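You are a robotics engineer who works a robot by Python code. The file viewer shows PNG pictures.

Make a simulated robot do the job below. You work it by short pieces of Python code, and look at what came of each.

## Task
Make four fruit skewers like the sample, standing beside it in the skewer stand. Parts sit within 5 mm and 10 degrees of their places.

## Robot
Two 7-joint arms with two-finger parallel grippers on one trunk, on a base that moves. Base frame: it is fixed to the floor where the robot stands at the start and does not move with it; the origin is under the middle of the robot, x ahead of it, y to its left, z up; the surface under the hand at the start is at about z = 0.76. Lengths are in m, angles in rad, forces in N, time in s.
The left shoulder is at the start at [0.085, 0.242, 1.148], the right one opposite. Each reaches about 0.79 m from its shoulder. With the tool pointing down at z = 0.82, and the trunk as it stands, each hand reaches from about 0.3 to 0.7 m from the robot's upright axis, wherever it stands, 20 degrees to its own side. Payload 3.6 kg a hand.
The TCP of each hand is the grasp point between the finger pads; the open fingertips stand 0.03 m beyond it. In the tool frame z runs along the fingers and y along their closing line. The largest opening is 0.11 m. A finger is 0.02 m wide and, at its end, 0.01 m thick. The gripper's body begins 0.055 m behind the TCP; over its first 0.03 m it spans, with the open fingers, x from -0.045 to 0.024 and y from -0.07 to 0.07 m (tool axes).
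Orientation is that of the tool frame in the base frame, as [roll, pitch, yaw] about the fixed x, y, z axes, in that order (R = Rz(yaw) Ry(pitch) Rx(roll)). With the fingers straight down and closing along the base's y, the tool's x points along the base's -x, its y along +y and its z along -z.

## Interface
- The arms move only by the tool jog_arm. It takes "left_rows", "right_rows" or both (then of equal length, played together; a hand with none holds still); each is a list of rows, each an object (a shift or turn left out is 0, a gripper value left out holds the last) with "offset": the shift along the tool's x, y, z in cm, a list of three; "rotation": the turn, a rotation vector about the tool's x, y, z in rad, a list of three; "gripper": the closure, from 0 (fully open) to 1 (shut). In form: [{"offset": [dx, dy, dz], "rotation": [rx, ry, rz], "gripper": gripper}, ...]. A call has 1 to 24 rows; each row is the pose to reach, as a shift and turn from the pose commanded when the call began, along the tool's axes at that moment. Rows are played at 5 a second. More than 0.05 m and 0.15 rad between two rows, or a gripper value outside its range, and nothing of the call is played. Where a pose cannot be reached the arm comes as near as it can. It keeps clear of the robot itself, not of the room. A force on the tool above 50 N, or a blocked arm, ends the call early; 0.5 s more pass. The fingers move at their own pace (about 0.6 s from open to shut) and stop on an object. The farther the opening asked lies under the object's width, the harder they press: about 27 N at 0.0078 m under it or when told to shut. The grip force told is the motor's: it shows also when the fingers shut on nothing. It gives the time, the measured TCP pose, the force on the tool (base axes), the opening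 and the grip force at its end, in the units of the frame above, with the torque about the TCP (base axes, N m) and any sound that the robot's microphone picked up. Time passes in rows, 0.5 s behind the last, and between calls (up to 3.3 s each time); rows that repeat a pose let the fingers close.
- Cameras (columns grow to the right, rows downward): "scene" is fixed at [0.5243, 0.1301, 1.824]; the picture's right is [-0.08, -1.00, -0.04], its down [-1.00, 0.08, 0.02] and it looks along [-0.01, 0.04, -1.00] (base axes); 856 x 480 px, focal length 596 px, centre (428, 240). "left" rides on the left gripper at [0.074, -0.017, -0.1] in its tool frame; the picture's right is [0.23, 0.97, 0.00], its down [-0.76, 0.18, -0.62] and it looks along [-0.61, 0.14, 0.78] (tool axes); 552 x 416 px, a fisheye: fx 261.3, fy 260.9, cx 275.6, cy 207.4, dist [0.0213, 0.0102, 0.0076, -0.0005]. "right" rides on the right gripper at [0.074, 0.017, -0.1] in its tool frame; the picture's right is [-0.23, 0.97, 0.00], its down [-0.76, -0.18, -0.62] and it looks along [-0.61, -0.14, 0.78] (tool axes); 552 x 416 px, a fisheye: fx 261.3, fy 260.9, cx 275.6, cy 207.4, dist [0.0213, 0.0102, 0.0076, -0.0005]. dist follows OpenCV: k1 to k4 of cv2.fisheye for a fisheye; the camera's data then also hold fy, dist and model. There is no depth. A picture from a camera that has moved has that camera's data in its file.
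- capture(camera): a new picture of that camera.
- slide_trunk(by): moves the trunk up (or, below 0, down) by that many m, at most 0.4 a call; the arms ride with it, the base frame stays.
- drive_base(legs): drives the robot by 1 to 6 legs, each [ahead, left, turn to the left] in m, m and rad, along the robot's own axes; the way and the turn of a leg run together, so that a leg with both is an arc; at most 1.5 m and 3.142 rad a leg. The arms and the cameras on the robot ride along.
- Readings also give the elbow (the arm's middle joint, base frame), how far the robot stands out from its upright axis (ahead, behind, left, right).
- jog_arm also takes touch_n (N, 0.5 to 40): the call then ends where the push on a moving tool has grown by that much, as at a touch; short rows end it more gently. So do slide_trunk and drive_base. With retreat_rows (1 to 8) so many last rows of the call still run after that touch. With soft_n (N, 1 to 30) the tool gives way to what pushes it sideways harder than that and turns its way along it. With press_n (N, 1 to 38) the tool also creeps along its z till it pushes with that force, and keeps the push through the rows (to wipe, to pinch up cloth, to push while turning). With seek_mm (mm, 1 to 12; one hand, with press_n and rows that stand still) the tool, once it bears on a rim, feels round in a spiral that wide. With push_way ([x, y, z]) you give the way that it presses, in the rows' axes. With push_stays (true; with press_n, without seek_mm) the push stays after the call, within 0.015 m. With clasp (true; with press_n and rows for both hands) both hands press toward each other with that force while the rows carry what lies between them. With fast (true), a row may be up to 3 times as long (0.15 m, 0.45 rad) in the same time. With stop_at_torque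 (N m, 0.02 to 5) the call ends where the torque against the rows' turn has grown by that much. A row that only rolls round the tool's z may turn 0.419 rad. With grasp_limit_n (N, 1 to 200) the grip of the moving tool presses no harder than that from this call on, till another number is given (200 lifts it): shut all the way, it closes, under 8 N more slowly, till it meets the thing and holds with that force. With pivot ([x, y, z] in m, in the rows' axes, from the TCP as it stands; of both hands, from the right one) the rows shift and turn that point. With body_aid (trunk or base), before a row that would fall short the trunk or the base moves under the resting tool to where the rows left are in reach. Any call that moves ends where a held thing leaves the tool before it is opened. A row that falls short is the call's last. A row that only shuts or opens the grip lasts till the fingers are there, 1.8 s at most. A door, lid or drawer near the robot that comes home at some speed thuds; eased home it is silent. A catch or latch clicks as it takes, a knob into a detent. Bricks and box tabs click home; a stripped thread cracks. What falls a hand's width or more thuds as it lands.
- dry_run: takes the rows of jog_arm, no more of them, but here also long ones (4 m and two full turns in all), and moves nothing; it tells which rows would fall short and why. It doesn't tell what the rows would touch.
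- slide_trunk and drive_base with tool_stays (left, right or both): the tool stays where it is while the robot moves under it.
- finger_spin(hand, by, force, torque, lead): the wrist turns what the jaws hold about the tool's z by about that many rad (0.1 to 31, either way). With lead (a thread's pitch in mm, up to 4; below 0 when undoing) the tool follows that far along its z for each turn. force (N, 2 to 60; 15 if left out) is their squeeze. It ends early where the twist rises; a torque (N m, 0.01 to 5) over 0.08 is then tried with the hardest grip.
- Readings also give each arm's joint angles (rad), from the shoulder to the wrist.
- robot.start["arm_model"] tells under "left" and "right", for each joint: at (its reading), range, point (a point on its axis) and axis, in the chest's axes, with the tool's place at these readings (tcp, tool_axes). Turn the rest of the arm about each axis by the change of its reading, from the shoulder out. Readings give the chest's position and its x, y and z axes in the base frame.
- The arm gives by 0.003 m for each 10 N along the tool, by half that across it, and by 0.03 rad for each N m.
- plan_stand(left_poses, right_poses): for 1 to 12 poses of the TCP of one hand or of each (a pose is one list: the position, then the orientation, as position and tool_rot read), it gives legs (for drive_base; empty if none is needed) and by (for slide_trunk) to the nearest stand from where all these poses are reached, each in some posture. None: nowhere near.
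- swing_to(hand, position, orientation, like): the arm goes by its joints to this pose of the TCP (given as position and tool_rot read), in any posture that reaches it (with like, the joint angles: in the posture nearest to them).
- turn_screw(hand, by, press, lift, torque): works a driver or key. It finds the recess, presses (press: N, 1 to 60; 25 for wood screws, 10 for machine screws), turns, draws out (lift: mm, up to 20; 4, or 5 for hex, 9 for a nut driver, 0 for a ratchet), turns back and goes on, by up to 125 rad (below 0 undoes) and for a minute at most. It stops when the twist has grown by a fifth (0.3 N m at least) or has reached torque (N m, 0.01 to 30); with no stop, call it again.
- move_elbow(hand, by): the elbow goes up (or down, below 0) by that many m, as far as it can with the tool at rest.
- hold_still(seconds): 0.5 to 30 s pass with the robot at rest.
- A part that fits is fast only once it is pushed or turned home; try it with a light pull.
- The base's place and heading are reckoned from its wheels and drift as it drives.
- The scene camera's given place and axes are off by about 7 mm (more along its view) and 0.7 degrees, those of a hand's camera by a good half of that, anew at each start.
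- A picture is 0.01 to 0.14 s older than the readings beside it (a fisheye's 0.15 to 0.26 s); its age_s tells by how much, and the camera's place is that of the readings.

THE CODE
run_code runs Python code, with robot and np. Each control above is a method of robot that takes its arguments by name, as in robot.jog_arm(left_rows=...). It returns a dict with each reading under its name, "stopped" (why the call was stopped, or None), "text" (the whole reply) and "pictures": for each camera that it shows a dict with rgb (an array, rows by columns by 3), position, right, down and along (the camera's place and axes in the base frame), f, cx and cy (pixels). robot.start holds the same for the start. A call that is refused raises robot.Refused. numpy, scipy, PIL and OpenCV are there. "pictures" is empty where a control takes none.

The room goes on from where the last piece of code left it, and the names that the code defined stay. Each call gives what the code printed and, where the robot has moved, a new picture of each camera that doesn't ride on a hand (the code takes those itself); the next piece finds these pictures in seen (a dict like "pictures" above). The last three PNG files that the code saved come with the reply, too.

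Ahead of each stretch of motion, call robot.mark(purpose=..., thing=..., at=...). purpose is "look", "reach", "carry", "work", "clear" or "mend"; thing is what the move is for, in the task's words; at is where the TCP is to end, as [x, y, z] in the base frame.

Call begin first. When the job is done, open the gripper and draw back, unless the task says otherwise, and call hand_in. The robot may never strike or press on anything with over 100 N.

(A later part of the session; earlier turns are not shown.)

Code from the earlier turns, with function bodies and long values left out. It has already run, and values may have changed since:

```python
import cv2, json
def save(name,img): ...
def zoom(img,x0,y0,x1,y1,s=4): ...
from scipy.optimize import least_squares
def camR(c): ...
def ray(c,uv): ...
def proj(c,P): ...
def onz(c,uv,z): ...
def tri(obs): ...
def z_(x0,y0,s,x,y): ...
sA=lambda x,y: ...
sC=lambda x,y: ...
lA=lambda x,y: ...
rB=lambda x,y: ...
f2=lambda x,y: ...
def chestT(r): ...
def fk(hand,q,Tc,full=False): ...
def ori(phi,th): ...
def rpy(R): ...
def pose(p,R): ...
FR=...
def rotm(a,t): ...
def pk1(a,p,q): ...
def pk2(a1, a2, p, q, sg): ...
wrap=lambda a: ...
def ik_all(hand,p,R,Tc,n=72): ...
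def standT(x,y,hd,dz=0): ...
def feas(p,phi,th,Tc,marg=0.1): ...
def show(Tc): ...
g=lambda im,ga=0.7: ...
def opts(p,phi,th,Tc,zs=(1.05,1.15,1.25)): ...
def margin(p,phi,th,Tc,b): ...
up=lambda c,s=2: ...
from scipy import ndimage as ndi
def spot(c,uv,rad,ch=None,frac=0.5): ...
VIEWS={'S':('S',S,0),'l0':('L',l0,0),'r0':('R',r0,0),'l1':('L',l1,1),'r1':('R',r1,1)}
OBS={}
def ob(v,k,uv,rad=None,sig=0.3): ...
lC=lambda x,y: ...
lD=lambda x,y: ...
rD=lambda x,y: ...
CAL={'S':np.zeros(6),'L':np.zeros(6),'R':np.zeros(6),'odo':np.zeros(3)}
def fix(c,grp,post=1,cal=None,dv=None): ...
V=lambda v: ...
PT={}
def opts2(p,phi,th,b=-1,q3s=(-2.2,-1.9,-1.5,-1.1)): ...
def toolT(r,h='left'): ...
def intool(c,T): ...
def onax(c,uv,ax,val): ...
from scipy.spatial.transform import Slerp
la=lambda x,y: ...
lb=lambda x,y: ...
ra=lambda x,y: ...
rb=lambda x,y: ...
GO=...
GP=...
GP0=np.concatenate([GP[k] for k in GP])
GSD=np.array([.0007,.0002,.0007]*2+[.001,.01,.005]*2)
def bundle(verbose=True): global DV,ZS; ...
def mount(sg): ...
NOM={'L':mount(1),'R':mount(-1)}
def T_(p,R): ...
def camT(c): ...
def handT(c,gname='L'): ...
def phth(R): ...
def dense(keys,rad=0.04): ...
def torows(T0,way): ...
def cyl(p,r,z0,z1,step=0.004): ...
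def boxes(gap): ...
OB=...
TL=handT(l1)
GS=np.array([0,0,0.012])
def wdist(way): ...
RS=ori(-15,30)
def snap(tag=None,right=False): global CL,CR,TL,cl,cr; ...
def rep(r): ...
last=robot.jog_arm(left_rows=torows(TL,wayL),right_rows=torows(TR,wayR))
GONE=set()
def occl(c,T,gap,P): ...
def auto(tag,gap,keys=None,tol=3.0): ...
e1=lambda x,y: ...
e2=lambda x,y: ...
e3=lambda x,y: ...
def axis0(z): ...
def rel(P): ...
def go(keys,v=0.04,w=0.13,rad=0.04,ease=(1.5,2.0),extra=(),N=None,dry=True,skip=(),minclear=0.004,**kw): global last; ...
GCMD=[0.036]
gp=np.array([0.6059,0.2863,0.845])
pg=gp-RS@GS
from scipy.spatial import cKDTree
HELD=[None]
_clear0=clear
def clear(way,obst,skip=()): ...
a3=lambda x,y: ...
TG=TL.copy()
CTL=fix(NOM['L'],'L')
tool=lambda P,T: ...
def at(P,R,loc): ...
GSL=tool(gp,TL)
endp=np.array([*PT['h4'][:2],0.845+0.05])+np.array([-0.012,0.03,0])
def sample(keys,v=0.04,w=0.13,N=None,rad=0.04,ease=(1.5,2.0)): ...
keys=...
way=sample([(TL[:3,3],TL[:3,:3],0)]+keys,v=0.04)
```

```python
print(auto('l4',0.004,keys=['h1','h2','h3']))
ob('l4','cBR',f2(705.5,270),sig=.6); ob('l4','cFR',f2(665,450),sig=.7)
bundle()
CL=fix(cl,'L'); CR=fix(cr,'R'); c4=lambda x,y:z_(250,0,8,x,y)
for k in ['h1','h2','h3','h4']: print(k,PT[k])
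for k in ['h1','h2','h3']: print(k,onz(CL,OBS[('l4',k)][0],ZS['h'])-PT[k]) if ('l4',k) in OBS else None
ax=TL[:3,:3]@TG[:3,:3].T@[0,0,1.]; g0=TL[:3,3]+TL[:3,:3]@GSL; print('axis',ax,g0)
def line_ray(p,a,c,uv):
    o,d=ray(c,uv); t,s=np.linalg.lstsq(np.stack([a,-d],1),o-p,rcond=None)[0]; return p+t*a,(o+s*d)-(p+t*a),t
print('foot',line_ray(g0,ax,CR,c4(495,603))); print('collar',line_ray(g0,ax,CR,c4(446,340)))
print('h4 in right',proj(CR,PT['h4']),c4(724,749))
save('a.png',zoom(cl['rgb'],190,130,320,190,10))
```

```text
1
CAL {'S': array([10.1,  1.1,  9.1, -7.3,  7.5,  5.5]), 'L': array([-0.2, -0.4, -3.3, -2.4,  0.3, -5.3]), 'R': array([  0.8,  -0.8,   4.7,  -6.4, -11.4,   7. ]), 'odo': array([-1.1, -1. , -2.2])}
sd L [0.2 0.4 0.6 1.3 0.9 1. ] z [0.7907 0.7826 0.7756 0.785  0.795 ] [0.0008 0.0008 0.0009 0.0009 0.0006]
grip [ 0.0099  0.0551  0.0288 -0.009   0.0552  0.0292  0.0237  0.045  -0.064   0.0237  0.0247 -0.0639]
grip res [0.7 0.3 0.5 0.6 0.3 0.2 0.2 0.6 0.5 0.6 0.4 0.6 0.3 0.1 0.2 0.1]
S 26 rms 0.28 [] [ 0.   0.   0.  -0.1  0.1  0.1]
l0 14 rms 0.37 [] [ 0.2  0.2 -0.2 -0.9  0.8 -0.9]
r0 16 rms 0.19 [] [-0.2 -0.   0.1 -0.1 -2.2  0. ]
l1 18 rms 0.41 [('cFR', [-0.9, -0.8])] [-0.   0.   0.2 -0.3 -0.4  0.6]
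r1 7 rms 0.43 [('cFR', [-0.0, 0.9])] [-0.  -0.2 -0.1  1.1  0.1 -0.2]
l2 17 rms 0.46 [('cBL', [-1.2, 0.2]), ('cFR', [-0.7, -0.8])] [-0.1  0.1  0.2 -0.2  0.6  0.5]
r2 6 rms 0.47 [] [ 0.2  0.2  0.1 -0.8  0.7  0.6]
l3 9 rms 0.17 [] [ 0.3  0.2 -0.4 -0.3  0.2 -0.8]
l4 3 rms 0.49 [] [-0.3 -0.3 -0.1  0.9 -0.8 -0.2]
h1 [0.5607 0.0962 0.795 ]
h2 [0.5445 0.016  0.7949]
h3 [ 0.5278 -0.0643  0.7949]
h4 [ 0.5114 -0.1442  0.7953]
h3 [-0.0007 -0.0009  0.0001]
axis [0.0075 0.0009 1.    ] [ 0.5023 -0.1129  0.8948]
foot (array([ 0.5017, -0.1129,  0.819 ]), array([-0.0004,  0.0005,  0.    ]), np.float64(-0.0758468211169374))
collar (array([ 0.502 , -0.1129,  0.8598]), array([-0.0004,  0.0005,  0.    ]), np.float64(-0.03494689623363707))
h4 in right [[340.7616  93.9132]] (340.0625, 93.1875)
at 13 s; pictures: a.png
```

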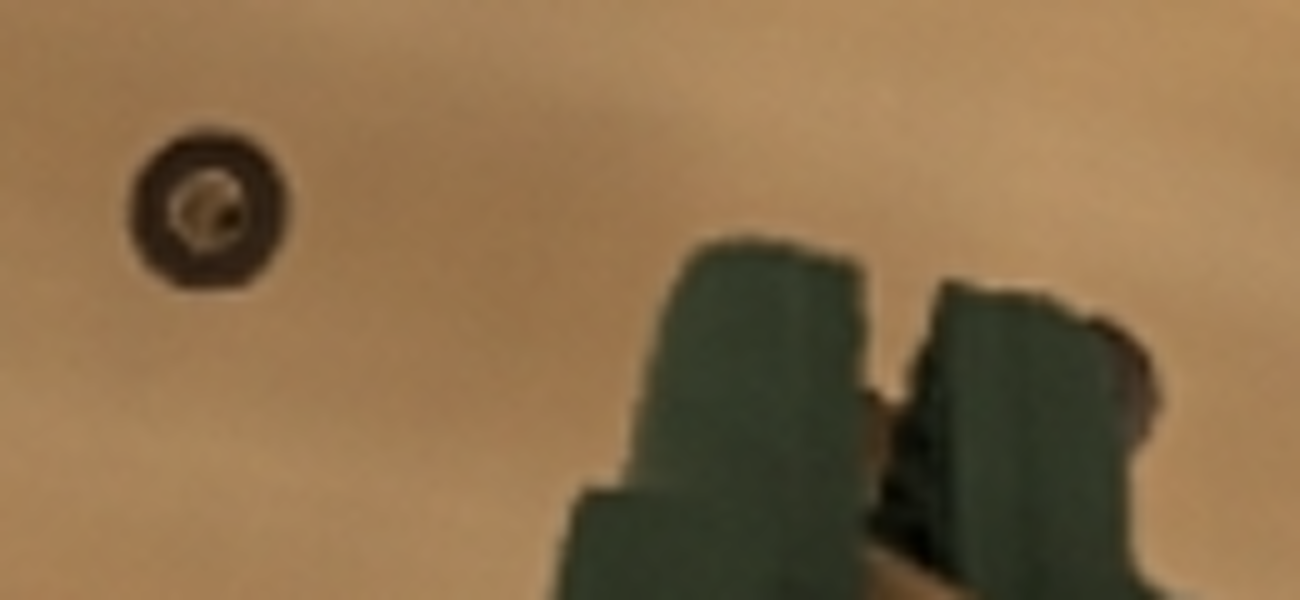

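```python
FOOT=tool(gp-[0,0,0.076],TG)
H4=np.array([0.5108,-0.1449,0.795]); RI=ori(-11,30.37)
robot.mark(purpose='carry',thing='skewer stick',at=at(H4+[0,0,-0.021],RI,FOOT).tolist())
go([(at(H4+[0,0,0.016],RI,FOOT),RI,0,0.015),(at(H4+[0,0,0.005],RI,FOOT),RI,0)],v=0.018)
snap(None,True)
f=TL[:3,3]+TL[:3,:3]@FOOT; print(f,proj(CR,f),proj(CR,PT['h4']))
save('l.png',up(cl)); save('c.png',zoom(cr['rgb'],300,40,380,110,14))
```

```text
4 rows; clear [(235.9, 'sample', 'rail', 0), (267.0, 'sample', 'held', 0), (375.8, 's3', 'rail', 0)] wrist (np.float64(0.49), np.float64(0.52))
t 14.7 stop: None | pos [0.5048, -0.1442, 0.8874] F [0.9, 0.4, 0.7] M [-0.01, 0.01, -0.02] gap 0.0029 grip 26.9 
 q [1.405, 0.005, -1.388, 1.251, 1.335, -2.032, -0.862] elbow [0.4581, 0.1585, 1.0451] chest [0.0773, 0.1692, 1.1509]
  >> left joints allow a turn about the tool's z of: [2.094, -4.363]
 off [-1.   0.2  0.2] ori [-10.79  30.3   -0.19]
[ 0.5098 -0.1444  0.8002] [[339.7246  90.7403]] [[340.7561  93.8833]]
at 15 s; pictures: scene, l.png, c.png
```

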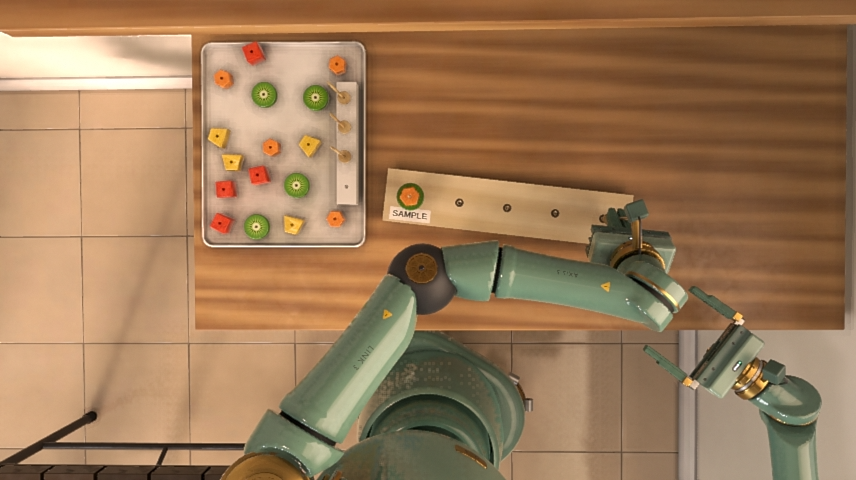

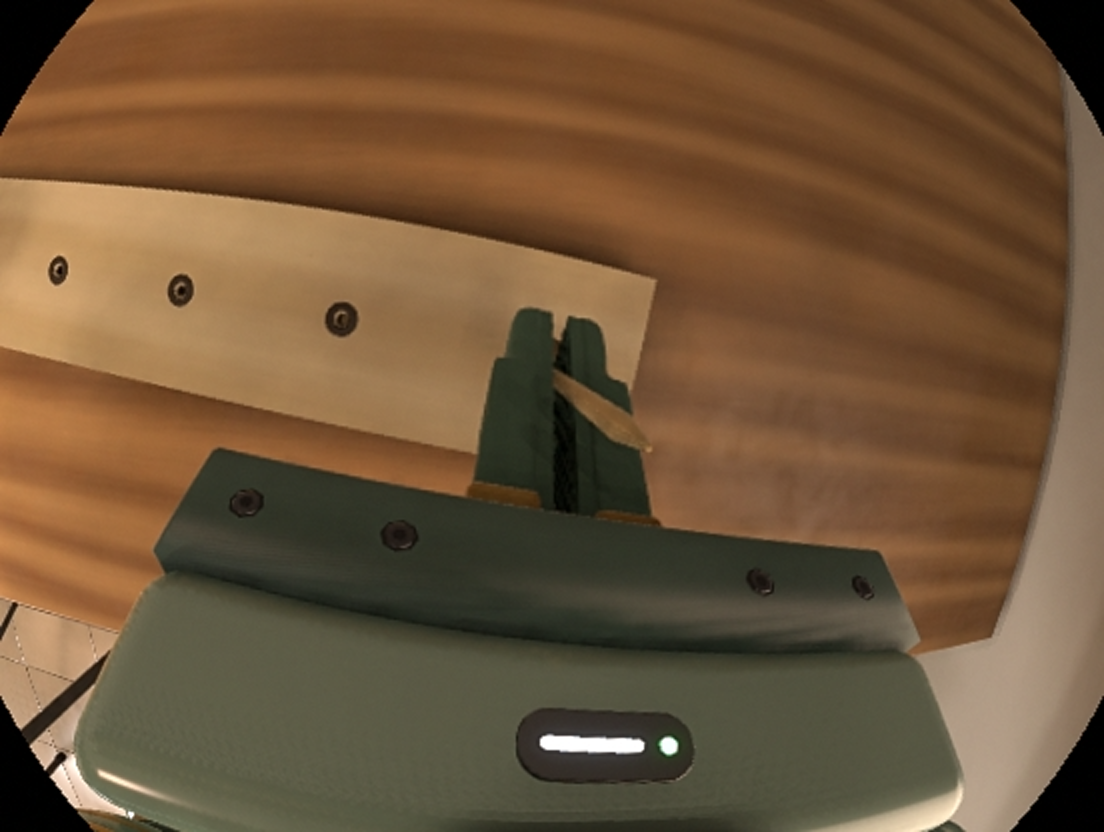

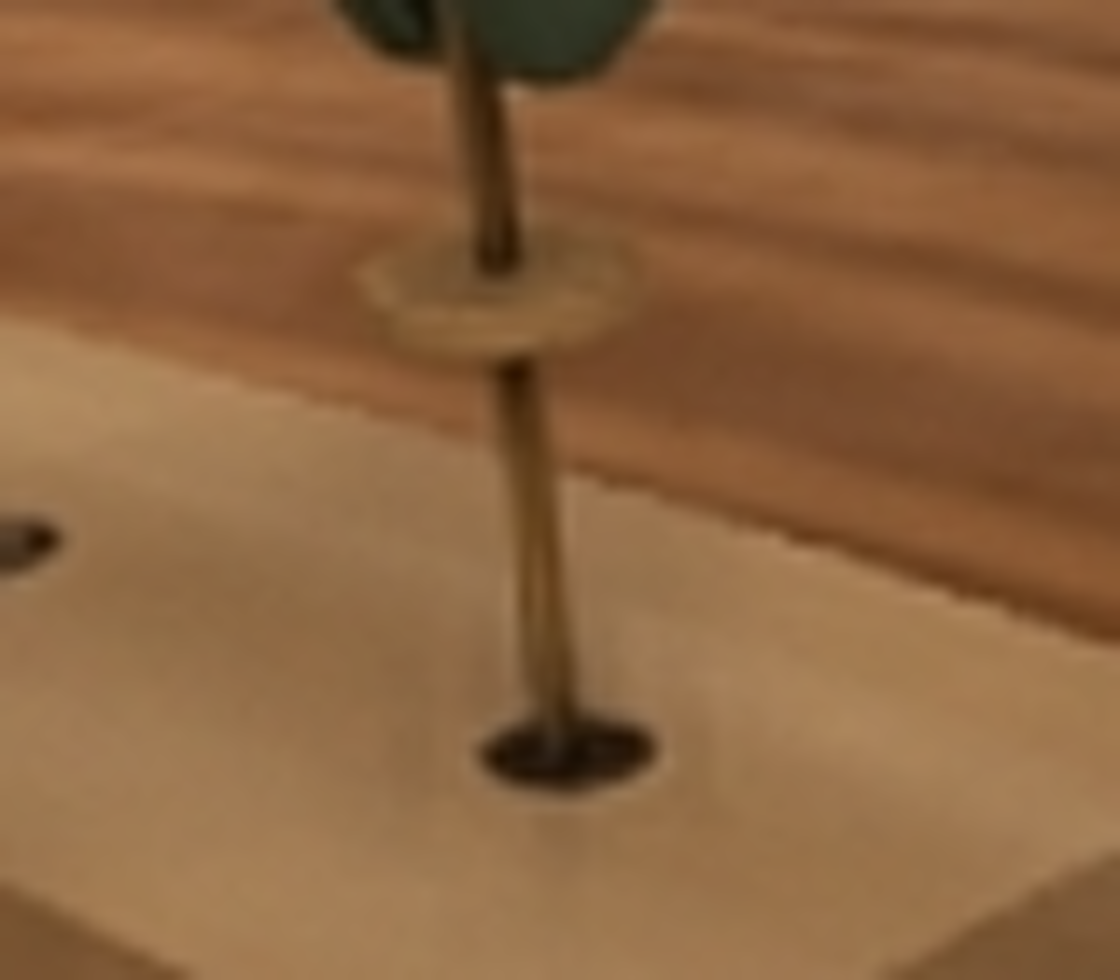

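```python
def projn(c,P): return proj(c,np.asarray(P).reshape(-1,3))
def sampleimg(c,P,ch=None):
    uv=projn(c,P).astype(np.float32); im=c['rgb'].astype(np.float32)
    o=cv2.remap(im,uv[:,0].reshape(-1,1),uv[:,1].reshape(-1,1),cv2.INTER_CUBIC,borderMode=cv2.BORDER_REPLICATE)[:,0,:] if len(uv)<32000 else np.stack([ndi.map_coordinates(im[...,k],[uv[:,1],uv[:,0]],order=1,mode='nearest') for k in range(3)],1)
    return o.reshape(np.shape(P)[:-1]+(3,))
def ring(c,P,r0,dr=0.003,sign=1,ch=0,it=3):
    "fit a level circle whose edge goes dark to bright outward (sign=1)"
    P=np.array(P,float); a=np.linspace(0,2*np.pi,48,endpoint=False); u=np.stack([np.cos(a),np.sin(a),0*a],1)
    for _ in range(it):
        rs=np.linspace(r0-dr,r0+dr,41); I=sampleimg(c,P+u[:,None]*rs[None,:,None]); I=I[...,ch] if isinstance(ch,int) else I@np.array(ch,float)
        G=sign*ndi.gaussian_filter1d(I,2,axis=1,order=1,mode='nearest'); j=G.argmax(1); w=G.max(1); rr=rs[j]
        ok=w>0.35*np.median(w)
        s=least_squares(lambda x:(np.hypot(u[ok,0]*rr[ok]-x[0],u[ok,1]*rr[ok]-x[1])-x[2])*1000,[0,0,r0],loss='cauchy',f_scale=0.3,x_scale=0.001)
        P[:2]+=s.x[:2]
    return P,s.x[2],np.median(abs(s.fun))
VIEWS['l5']=('L',cl,1)
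for tag in ('l4','l5','l2','r0','r1','l1'):
    c=V(tag); out=[]
    for k in ['h1','h2','h3','h4']:
        if (tag,k) in OBS or (tag in('l4','l5') and k!='h4'):
            P,rr,e=ring(c,PT[k],0.007); out.append((k,np.round((P-PT[k])[:2]*1000,1).tolist(),round(rr*1000,1),round(e,2))); OBS[(tag,k)]=(proj(c,P)[0],0.25)
    print(tag,out)
ob('l5','cBR',f2(656,279.5),sig=.6)
import inspect
```

```text
l4 [('h1', [-1.0, -3.1], np.float64(7.2), np.float64(0.12)), ('h2', [-1.1, -1.9], np.float64(7.2), np.float64(0.08)), ('h3', [-0.8, -0.8], np.float64(7.2), np.float64(0.11))]
l5 [('h1', [-0.2, -0.4], np.float64(7.3), np.float64(0.08)), ('h2', [-0.4, -0.3], np.float64(7.3), np.float64(0.02)), ('h3', [-0.2, -0.0], np.float64(7.3), np.float64(0.12))]
l2 [('h2', [1.1, -0.3], np.float64(6.2), np.float64(0.39)), ('h3', [0.1, 0.6], np.float64(7.2), np.float64(0.13))]
r0 [('h1', [0.4, 1.1], np.float64(7.2), np.float64(0.2)), ('h2', [-0.0, 1.2], np.float64(7.1), np.float64(0.18)), ('h3', [0.1, 0.9], np.float64(7.2), np.float64(0.3)), ('h4', [0.4, 0.9], np.float64(7.1), np.float64(0.16))]
r1 [('h1', [0.5, -0.5], np.float64(7.3), np.float64(0.18)), ('h3', [1.0, -0.7], np.float64(7.2), np.float64(0.22)), ('h4', [0.8, -1.2], np.float64(7.1), np.float64(0.31))]
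l1 [('h1', [0.1, -0.5], np.float64(7.3), np.float64(0.26)), ('h4', [0.5, -1.5], np.float64(7.1), np.float64(0.37))]
at 15 s; pictures: none, as the robot has not moved
```

```python
def bundle(verbose=True):
    keys=sorted({k for v,k in OBS}); keys=[k for k in keys if sum(1 for v,kk in OBS if kk==k)>=2 or k in FR]
    vs=list(VIEWS)
    for k in keys:
        if k not in PT:
            o=[(V(v),uv) for (v,kk),(uv,s) in OBS.items() if kk==k]; PT[k]=tri(o)[0] if len(o)>1 else onz(o[0][0],o[0][1],0.785)
    grp=['r','y','k','o','h']; ki={k:i for i,k in enumerate(keys)}
    def gz(k): return grp.index(k[0]) if (k[:2] in FR or k in('h1','h2','h3','h4')) else (4 if k[0]=='c' and len(k)==3 else None)
    byv={v:[(ki[k],uv,s) for (vv,k),(uv,s) in OBS.items() if vv==v and k in ki] for v in vs}
    byv={v:(np.array([a[0] for a in l]),np.array([a[1] for a in l]),np.array([a[2] for a in l])) for v,l in byv.items() if l}; vs=list(byv)
    gi=np.array([[ki[k],gz(k)] for k in keys if gz(k) is not None])
    sdv=np.array([[1e-5]*6 if VIEWS[v][0]=='S' else [.0007]*3+[.0025]*3 for v in vs])
    x0=np.concatenate([CAL['S'],CAL['L'],CAL['R'],CAL['odo'],np.full(5,0.785),GP0,np.zeros(6*len(vs)),np.concatenate([PT[k] for k in keys])])
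    def un(x): return {'S':x[:6],'L':x[6:12],'R':x[12:18],'odo':x[18:21]},x[21:26],x[26:38],x[38:38+6*len(vs)].reshape(-1,6),x[38+6*len(vs):].reshape(-1,3)
    def f(x,det=False):
        cal,zs,gp,dv,P=un(x); out=[]; D={}
        for j,v in enumerate(vs):
            gname,c,post=VIEWS[v]; i,uv,s=byv[v]; e=proj(fix(c,gname,post,cal,dv[j]),P[i])-uv; out.append((e/s[:,None]).ravel()); D[v]=(i,e)
        G=dict(zip(GP,gp.reshape(4,3))); ge=[]
        for gname in 'LR':
            c=fix(NOM[gname],gname,1,cal); l=[o for o in GO if o[0]==gname]
            ge.append(proj(c,np.array([G[o[1]]*[1,o[2],1] for o in l]))-np.array([o[3] for o in l]))
        ge=np.concatenate(ge); hh=P[[ki['h%d'%i] for i in (1,2,3,4)]]
        out+= [ge.ravel()/0.5,(gp-GP0)/GSD,cal['S']/np.array([.004,.004,.008,.007,.007,.007]),cal['L']/np.array([.0025,.0025,.004,.004,.004,.004]),cal['R']/np.array([.0025,.0025,.004,.004,.004,.004]),cal['odo']/np.array([.006,.006,.015]),
               (dv/sdv).ravel(),(P[gi[:,0],2]-zs[gi[:,1]])/0.0003,np.diff(hh,2,axis=0).ravel()/0.0001]
        return (D,ge) if det else np.concatenate(out)
    s=least_squares(f,x0,loss='soft_l1',f_scale=2.0,x_scale=0.001)
    cal,zs,gp,dv,P=un(s.x); CAL.update({k:v.copy() for k,v in cal.items()}); PT.update({k:P[i].copy() for k,i in ki.items()})
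    sd=np.sqrt(np.diag(np.linalg.inv(s.jac.T@s.jac)))
    global ZS,DV; ZS=dict(zip(grp,zs)); DV=dict(zip(vs,dv))
    if verbose:
        print('CAL',{k:np.round(v*1000,1) for k,v in CAL.items()}); print('sd L',np.round(sd[6:12]*1000,1),'z',zs,sd[21:26]); print('grip',gp)
        D,ge=f(s.x,True); print('grip res',np.round(np.linalg.norm(ge,axis=1),1))
        for v,(i,e) in D.items():
            n=np.linalg.norm(e,axis=1); print(v,len(n),'rms %.2f'%np.sqrt((n**2).mean()),[(keys[a],np.round(b,1).tolist()) for a,b,m in zip(i,e,n) if m>0.9],np.round(DV[v]*1000,1))
OBS.pop(('l2','h2'),None)
bundle()
VV=lambda v:fix(VIEWS[v][1],VIEWS[v][0],VIEWS[v][2],None,DV.get(v))
def trueT(c): return camT(c)@np.linalg.inv(camT(fix(NOM['L'],'L')))
T3=trueT(VV('l3')); T5=trueT(VV('l5')); CTL=fix(NOM['L'],'L')
tipL=onax(CTL,a3(738,872),1,0.0); print('tip in tool',tipL,T3[:3,:3]@tipL+T3[:3,3],phth(T3[:3,:3]),phth(T5[:3,:3]))
print('foot',T5[:3,:3]@FOOT+T5[:3,3],FOOT,'h4',PT['h4'],PT['h1'])
```

```text
CAL {'S': array([ 9.3,  1.2, 10.2, -7.1,  8.3,  5.8]), 'L': array([-0. , -0.4, -2.5, -0.5, -0.9, -4.9]), 'R': array([ 0.6, -1. ,  5.4, -5.8, -9.2,  6.4]), 'odo': array([-0.9, -0.3, -3.3])}
sd L [0.2 0.5 0.6 1.6 1.4 1.2] z [0.7904 0.7822 0.7752 0.7844 0.7943] [0.001  0.001  0.001  0.001  0.0007]
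grip [ 0.0097  0.0551  0.0293 -0.009   0.0551  0.0297  0.0238  0.0447 -0.0635  0.0239  0.0245 -0.0636]
grip res [0.6 0.5 0.4 0.5 0.4 0.3 0.2 0.6 0.3 0.4 0.4 0.6 0.3 0.1 0.2 0. ]
S 26 rms 0.28 [] [ 0.  0.  0. -0.  0.  0.]
l0 14 rms 0.33 [] [ 0.4  0.4 -0.4 -1.7  1.4 -1.7]
r0 16 rms 0.20 [] [-0.4 -0.   0.2  0.  -3.3  0.3]
l1 18 rms 0.42 [('cFR', [-1.1, -0.5]), ('top0', [-0.4, 0.9])] [-0.  -0.   0.7 -1.3  0.7  1.4]
r1 7 rms 0.48 [('cFR', [-0.1, 1.0])] [ 0.  -0.3  0.1  1.5 -0.8  0.8]
l2 16 rms 0.46 [('cBL', [-1.3, 0.2]), ('cFR', [-0.8, -0.6])] [-0.5  0.1  0.3 -0.3  2.2 -0.1]
r2 6 rms 0.41 [] [ 0.1  0.7  0.2 -1.6  0.5  1.5]
l3 9 rms 0.10 [] [ 0.5  0.2 -0.6 -1.   0.3 -1.4]
l4 5 rms 0.37 [] [-0.1 -0.1 -1.3  1.5 -3.2 -1.5]
l5 4 rms 0.20 [] [-0.3 -0.1  0.1  0.2  0.  -0.7]
tip in tool [ 0.0438  0.     -0.0629] [0.6056 0.2861 0.9321] (np.float64(-14.77308309082426), np.float64(30.311314987185245), np.float64(0.16540389363820238)) (np.float64(-10.746620894822273), np.float64(30.30399018303318), np.float64(-0.19476697977693735))
foot [ 0.5099 -0.1441  0.8001] [-0.0381 -0.0001  0.0773] h4 [ 0.5117 -0.1442  0.7944] [0.5609 0.0962 0.7942]
at 15 s; pictures: none, as the robot has not moved
```

```python
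def rel_move(ds,gaps=None,**kw):
    "ds: shifts in base axes from the present pose"
    global last
    way=[(TL[:3,3]+np.array(d),TL[:3,:3],None if gaps is None else gaps[i]) for i,d in enumerate(ds)]
    p0=TL[:3,3].copy(); last=robot.jog_arm(left_rows=torows(TL,way),**kw)
    if gaps is not None: GCMD[0]=gaps[-1]
    rep(last); snap(); print(' moved',np.round((TL[:3,3]-p0)*1000,1)); return last
rel_move([(0.0014,-0.0001,-z) for z in (0.002,0.006,0.011,0.016,0.02,0.024,0.027,0.030)],touch_n=3)
snap(None,True); print(TL[:3,:3]@FOOT+TL[:3,3])
save('l.png',up(cl)); save('c.png',zoom(cr['rgb'],300,40,380,110,14))
```

```text
t 15.8 stop: stopped in row 3 (left hand): the force on the tool changed by as much as was asked; the commanded pose now lies on the row's line, as far along as the tool got | pos [0.5079, -0.1442, 0.8843] F [-0.9, 0.1, 0.6] M [-0.02, 0.01, 0.01] gap 0.0029 grip 27.0 
 q [1.4, 0.005, -1.389, 1.241, 1.321, -2.016, -0.874] elbow [0.456, 0.159, 1.0458] chest [0.0772, 0.1692, 1.1509]
  >> left joints allow a turn about the tool's z of: [2.094, -4.363]
  >> stopped in row 3 (left hand): the force on the tool changed by as much as was asked; the commanded pose now lies on the row's line, as far along as the tool got
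 moved [ 1.8 -0.3 -4.5]
[ 0.5116 -0.1446  0.7957]
at 16 s; pictures: scene, l.png, c.png
```

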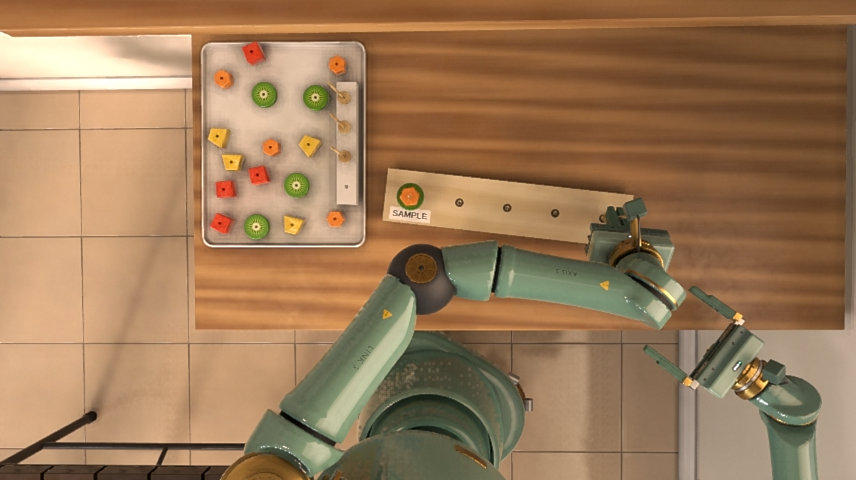

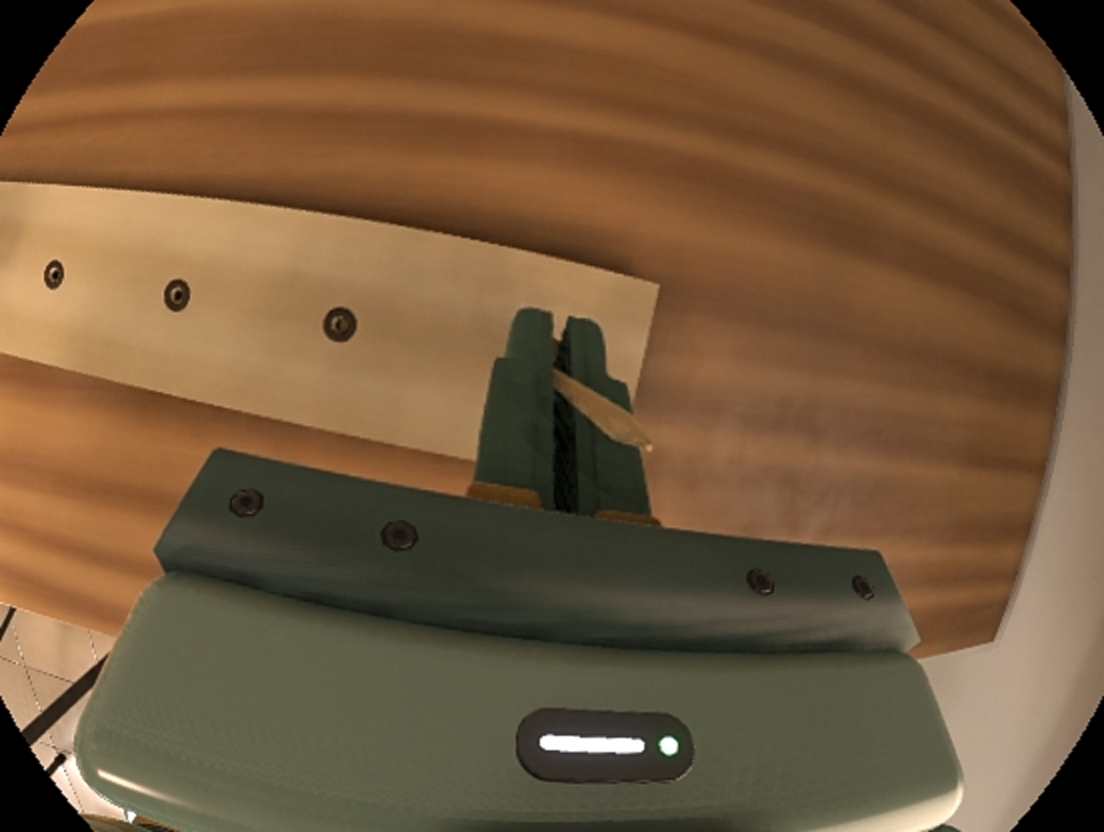

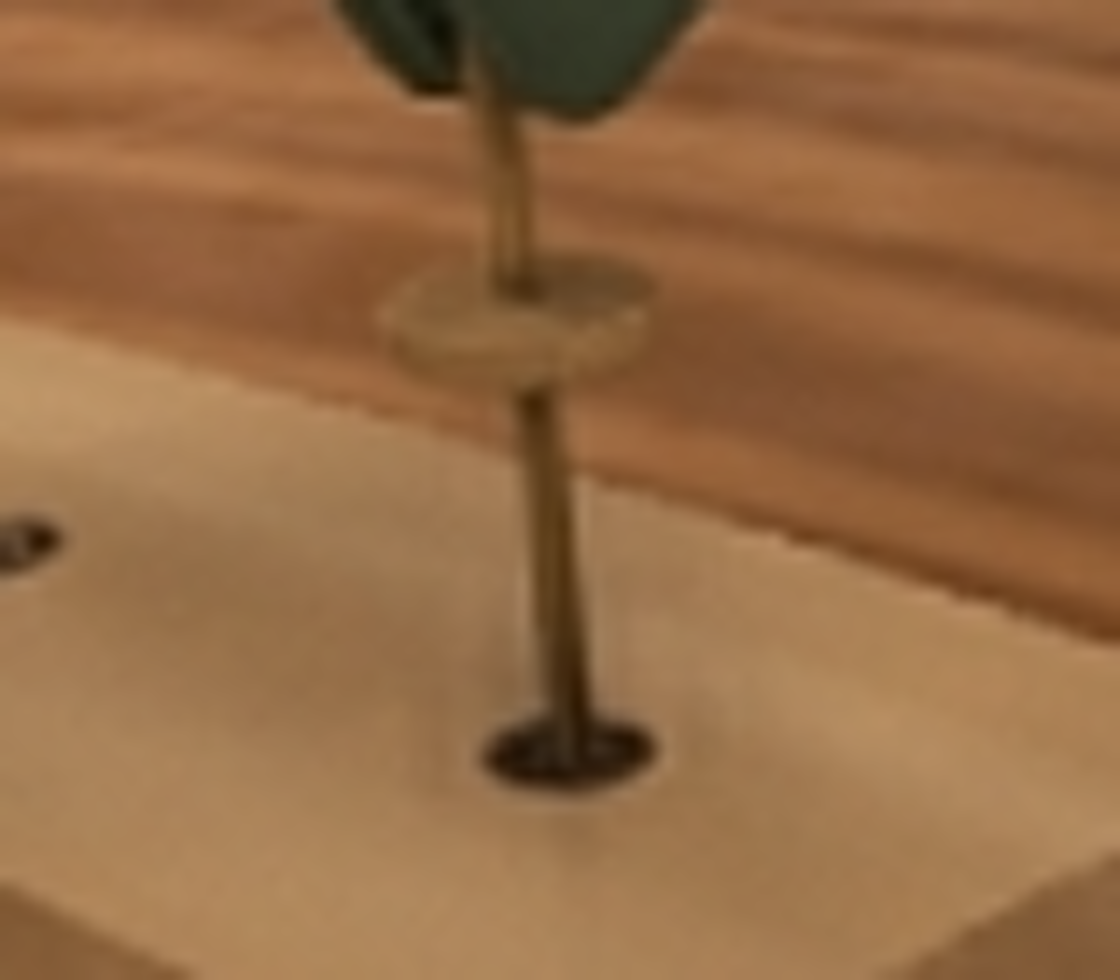

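```python
def pnp(c,gname,obs,verbose=True):
    "obs: list of (P,uv); pose of the camera with the reading as a prior"
    P=np.array([o[0] for o in obs]);uv=np.array([o[1] for o in obs]); sd=np.array([.0007]*3+[.0025]*3)
    s=least_squares(lambda d:np.r_[((proj(fix(c,gname,1,None,d),P)-uv)/0.25).ravel(),d/sd],np.zeros(6),x_scale=0.001,loss='soft_l1',f_scale=2)
    if verbose: print(' pnp',np.round(s.x*1000,1),'res',np.round(np.linalg.norm(s.fun[:-6].reshape(-1,2),axis=1)*0.25,2))
    return fix(c,gname,1,None,s.x)
def holes_obs(c,ks):
    out=[]
    for k in ks:
        P,rr,e=ring(c,PT[k],0.0072)
        if abs(rr-0.0072)<0.0005 and e<0.3: out.append((PT[k],proj(c,P)[0]))
        else: print(' no ring',k,rr,e)
    return out
CL=fix(cl,'L'); C6=pnp(cl,'L',holes_obs(CL,['h1','h2','h3'])+[(PT['cBR'],f2(659,285))]); T6=trueT(C6)
print('foot',T6[:3,:3]@FOOT+T6[:3,3],'h4',PT['h4'],phth(T6[:3,:3]))
ims=[zoom(VIEWS[v][1]['rgb'],265,170,340,235,8) for v in ('l3','l5')]+[zoom(cl['rgb'],265,170,340,235,8)]
save('a.png',np.concatenate(ims,1))
save('b.png',g(zoom(VIEWS['l4'][1]['rgb'],196,136,226,166,24)))
R2=VV('r2'); c5=lambda x,y:z_(300,40,14,x,y)
print(line_ray(PT['h4'],np.array([0,0,1.]),R2,c5(568,752)),line_ray(PT['h4'],np.array([0,0,1.]),R2,c5(517,297)),line_ray(PT['h4'],np.array([0,0,1.]),R2,c5(499,270)))
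```

```text
pnp [-0.6 -0.6 -0.8  2.  -0.4 -1.9] res [0.13 0.08 0.31 0.3 ]
foot [ 0.5126 -0.1438  0.7963] h4 [ 0.5117 -0.1442  0.7944] (np.float64(-10.659661680895793), np.float64(30.377020363285155), np.float64(-0.2948005698997051))
(array([ 0.5117, -0.1442,  0.7948]), array([-0.0003,  0.0004,  0.    ]), np.float64(0.0004130479083890426)) (array([ 0.5117, -0.1442,  0.8356]), array([-0.0001,  0.0002,  0.    ]), np.float64(0.041217843507767735)) (array([ 0.5117, -0.1442,  0.838 ]), array([-0.0008,  0.0011, -0.    ]), np.float64(0.04362807996946346))
at 16 s; pictures: a.png, b.png
```

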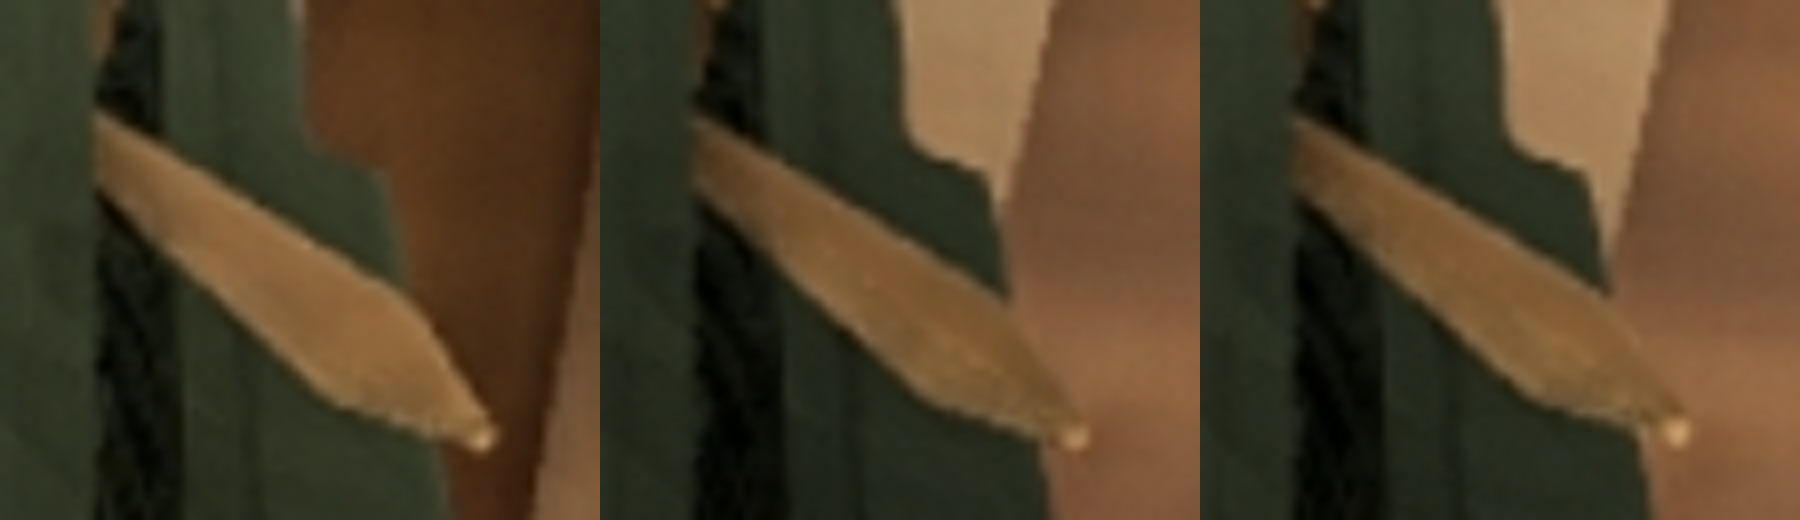

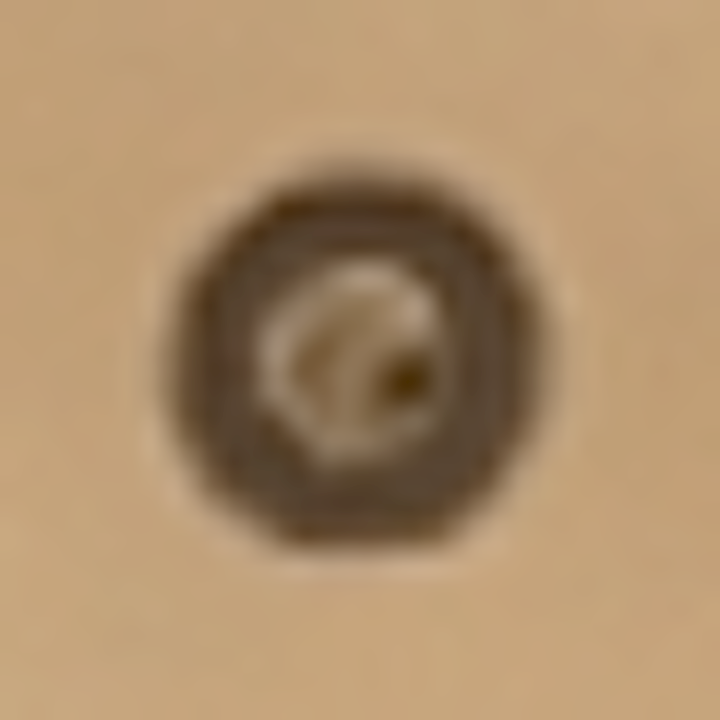

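```python
rel_move([(-0.0009,-0.0004,0.0003)]+[(-0.0009,-0.0004,-z) for z in (0.0015,0.004,0.008,0.013,0.017,0.020,0.0225,0.025)],touch_n=3.5)
snap(None,True); print(TL[:3,:3]@FOOT+TL[:3,3])
save('l.png',up(cl)); save('c.png',zoom(cr['rgb'],300,40,380,110,14))
```

```text
t 18.5 stop: stopped in row 9 (left hand): the force on the tool changed by as much as was asked; the commanded pose now lies on the row's line, as far along as the tool got | pos [0.5059, -0.1448, 0.8608] F [0.1, 0.5, 2.1] M [0.07, 0.01, -0.01] gap 0.0029 grip 27.3 
 q [1.368, -0.007, -1.412, 1.201, 1.265, -1.951, -0.904] elbow [0.4498, 0.1577, 1.0351] chest [0.0771, 0.1694, 1.1509]
  >> left joints allow a turn about the tool's z of: [2.094, -4.363]
  >> stopped in row 9 (left hand): the force on the tool changed by as much as was asked; the commanded pose now lies on the row's line, as far along as the tool got
 moved [ -0.   -0.7 -22.4]
[ 0.5116 -0.1453  0.7733]
at 18 s; pictures: scene, l.png, c.png
```

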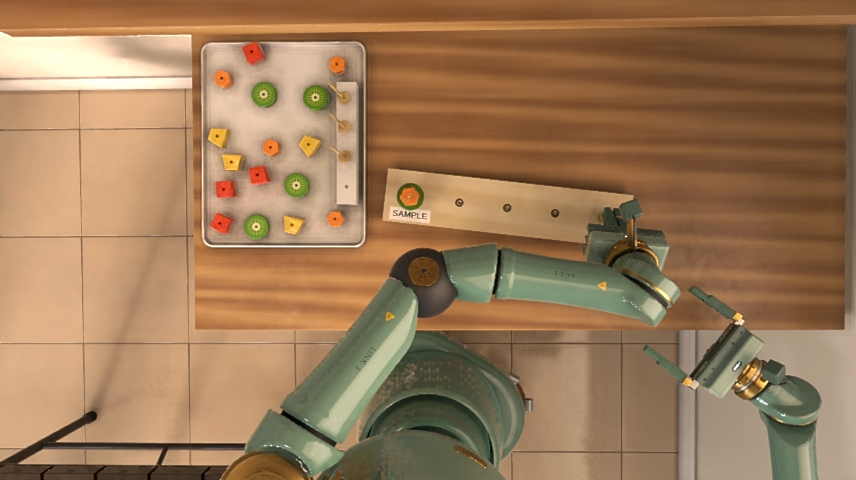

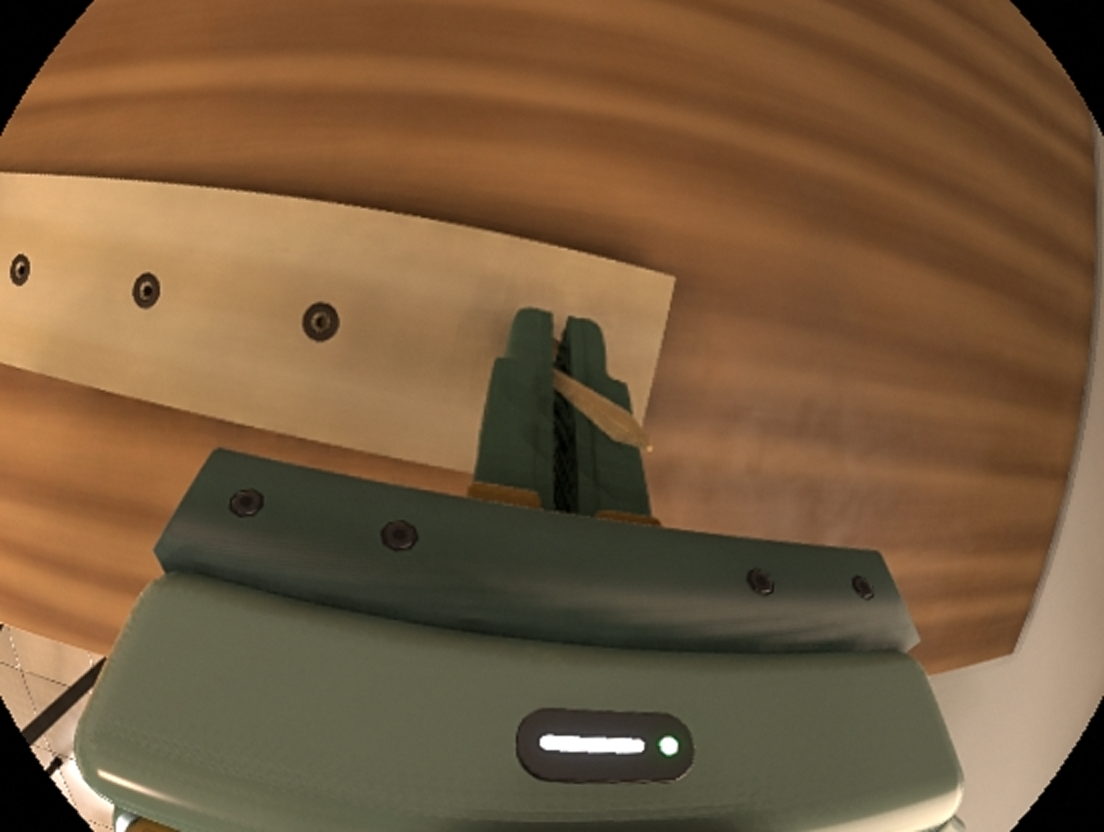

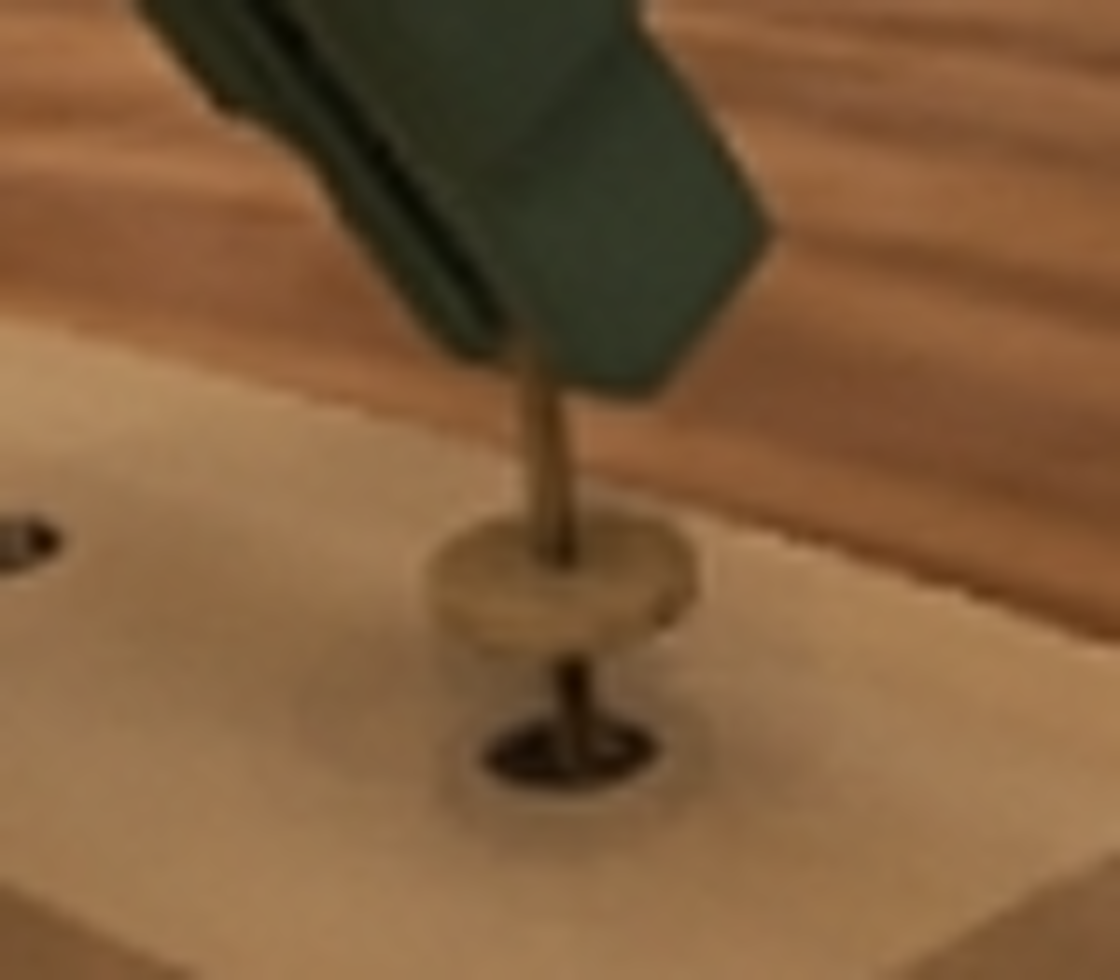

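```python
VIEWS['l7']=('L',cl,1)
CL=fix(cl,'L'); C7=pnp(cl,'L',holes_obs(CL,['h1','h2','h3'])+[(PT['cBR'],f2(675,277))]); T7=trueT(C7)
print('foot',T7[:3,:3]@FOOT+T7[:3,3],'h4',PT['h4'],phth(T7[:3,:3]))
def stick_in_hand(rgb,p0=None,a0=None):
    "axis of the held stick in the pads' middle plane: point, direction (tool frame)"
    c=dict(CTL); c['rgb']=rgb; p=np.array([0,0,0.012]) if p0 is None else p0.copy(); a=np.array([0.5,0,-0.866]) if a0 is None else a0.copy()
    for it,wd in enumerate((0.008,0.006,0.005)):
        n=np.array([-a[2],0,a[0]]); ts=np.linspace(0.036,0.068,17); ss=np.linspace(-wd,wd,121); pts=[]
        for t in ts:
            I=sampleimg(c,p+t*a+ss[:,None]*n); I=I[:,0]-0.5*I[:,2]
            if max(I[:3].mean(),I[-3:].mean())>0.6*I.max(): continue
            th=(I.max()*0.8+min(I[:3].mean(),I[-3:].mean()))/2*0.85; m=np.where(I>th)[0]; pts.append((t,(ss[m[0]]+ss[m[-1]])/2,ss[m[-1]]-ss[m[0]]))
        pts=np.array(pts); k=np.polyfit(pts[:,0],pts[:,1],1); p=p+k[1]*n; a=a+k[0]*n; a/=np.linalg.norm(a)
    return p,a,len(pts),pts[:,2].mean(),np.std(pts[:,1]-np.polyval(k,pts[:,0]))
for v in ('l3','l4','l5','l7'):
    p,a,n,wd,e=stick_in_hand(VIEWS[v][1]['rgb']); print(v,p,np.degrees(np.arctan2(a[0],-a[2])),n,wd,e,'foot',p-0.076*a,FOOT)
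print(tool([*PT['h4'][:2],0.773],T7))
def scene():
    c=robot.capture(camera='scene')['pictures']['scene']; return fix(c,'S')
SC=scene()
save('a.png',zoom(SC['rgb'],310,60,380,210,8))
def refind(SC,keys=None):
    for k in keys or [k for k in FR if k not in GONE]:
        o=spot(SC,proj(SC,PT[k])[0],1.3); o=spot(SC,o[0],1.3); P=onz(SC,o[0],PT[k][2]); print(k,np.round((P-PT[k])[:2]*1000,1),round(o[2]),end='; '); yield k,P
new=dict(refind(SC))
```

```text
pnp [-0.6 -0.  -0.6  0.4 -0.1 -2. ] res [0.11 0.08 0.19 0.17]
foot [ 0.5117 -0.1446  0.7738] h4 [ 0.5117 -0.1442  0.7944] (np.float64(-10.71430757694988), np.float64(30.306310303851905), np.float64(-0.3265507165735803))
l3 [-0.0014  0.      0.0112] 32.82507924553348 14 0.005410714285714284 0.000528281258008677 foot [-0.0426  0.      0.075 ] [-0.0381 -0.0001  0.0773]
l4 [0.0004 0.     0.0122] 29.895007026863823 17 0.004818627450980391 4.2871727160770355e-05 foot [-0.0375  0.      0.0781] [-0.0381 -0.0001  0.0773]
l5 [-0.0005  0.      0.0117] 31.247549031336593 14 0.0050476190476190464 0.00037110527631924515 foot [-0.04    0.      0.0767] [-0.0381 -0.0001  0.0773]
l7 [0.0003 0.     0.0122] 30.1517395076975 17 0.004769607843137256 3.5220852605882134e-05 foot [-0.0379  0.      0.0779] [-0.0381 -0.0001  0.0773]
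[-0.0387 -0.0005  0.0779]
r1 [0.7 1.4] 121; r2 [0.9 2.4] 114; r3 [0.8 2.6] 110; r4 [1. 3.] 104; y1 [1.1 1.9] 156; y2 [0.8 2.2] 142; y3 [0.2 2.2] 121; y4 [0.4 2.8] 119; k1 [0.7 1.8] 154; k2 [0.1 2. ] 161; k3 [0.3 2.5] 171; k4 [0.4 2.7] 163; o1 [0.8 1.7] 130; o2 [-0.1  2.2] 105; o3 [0.5 2.2] 131; o4 [0.2 3.2] 109;
at 18 s; pictures: a.png
```

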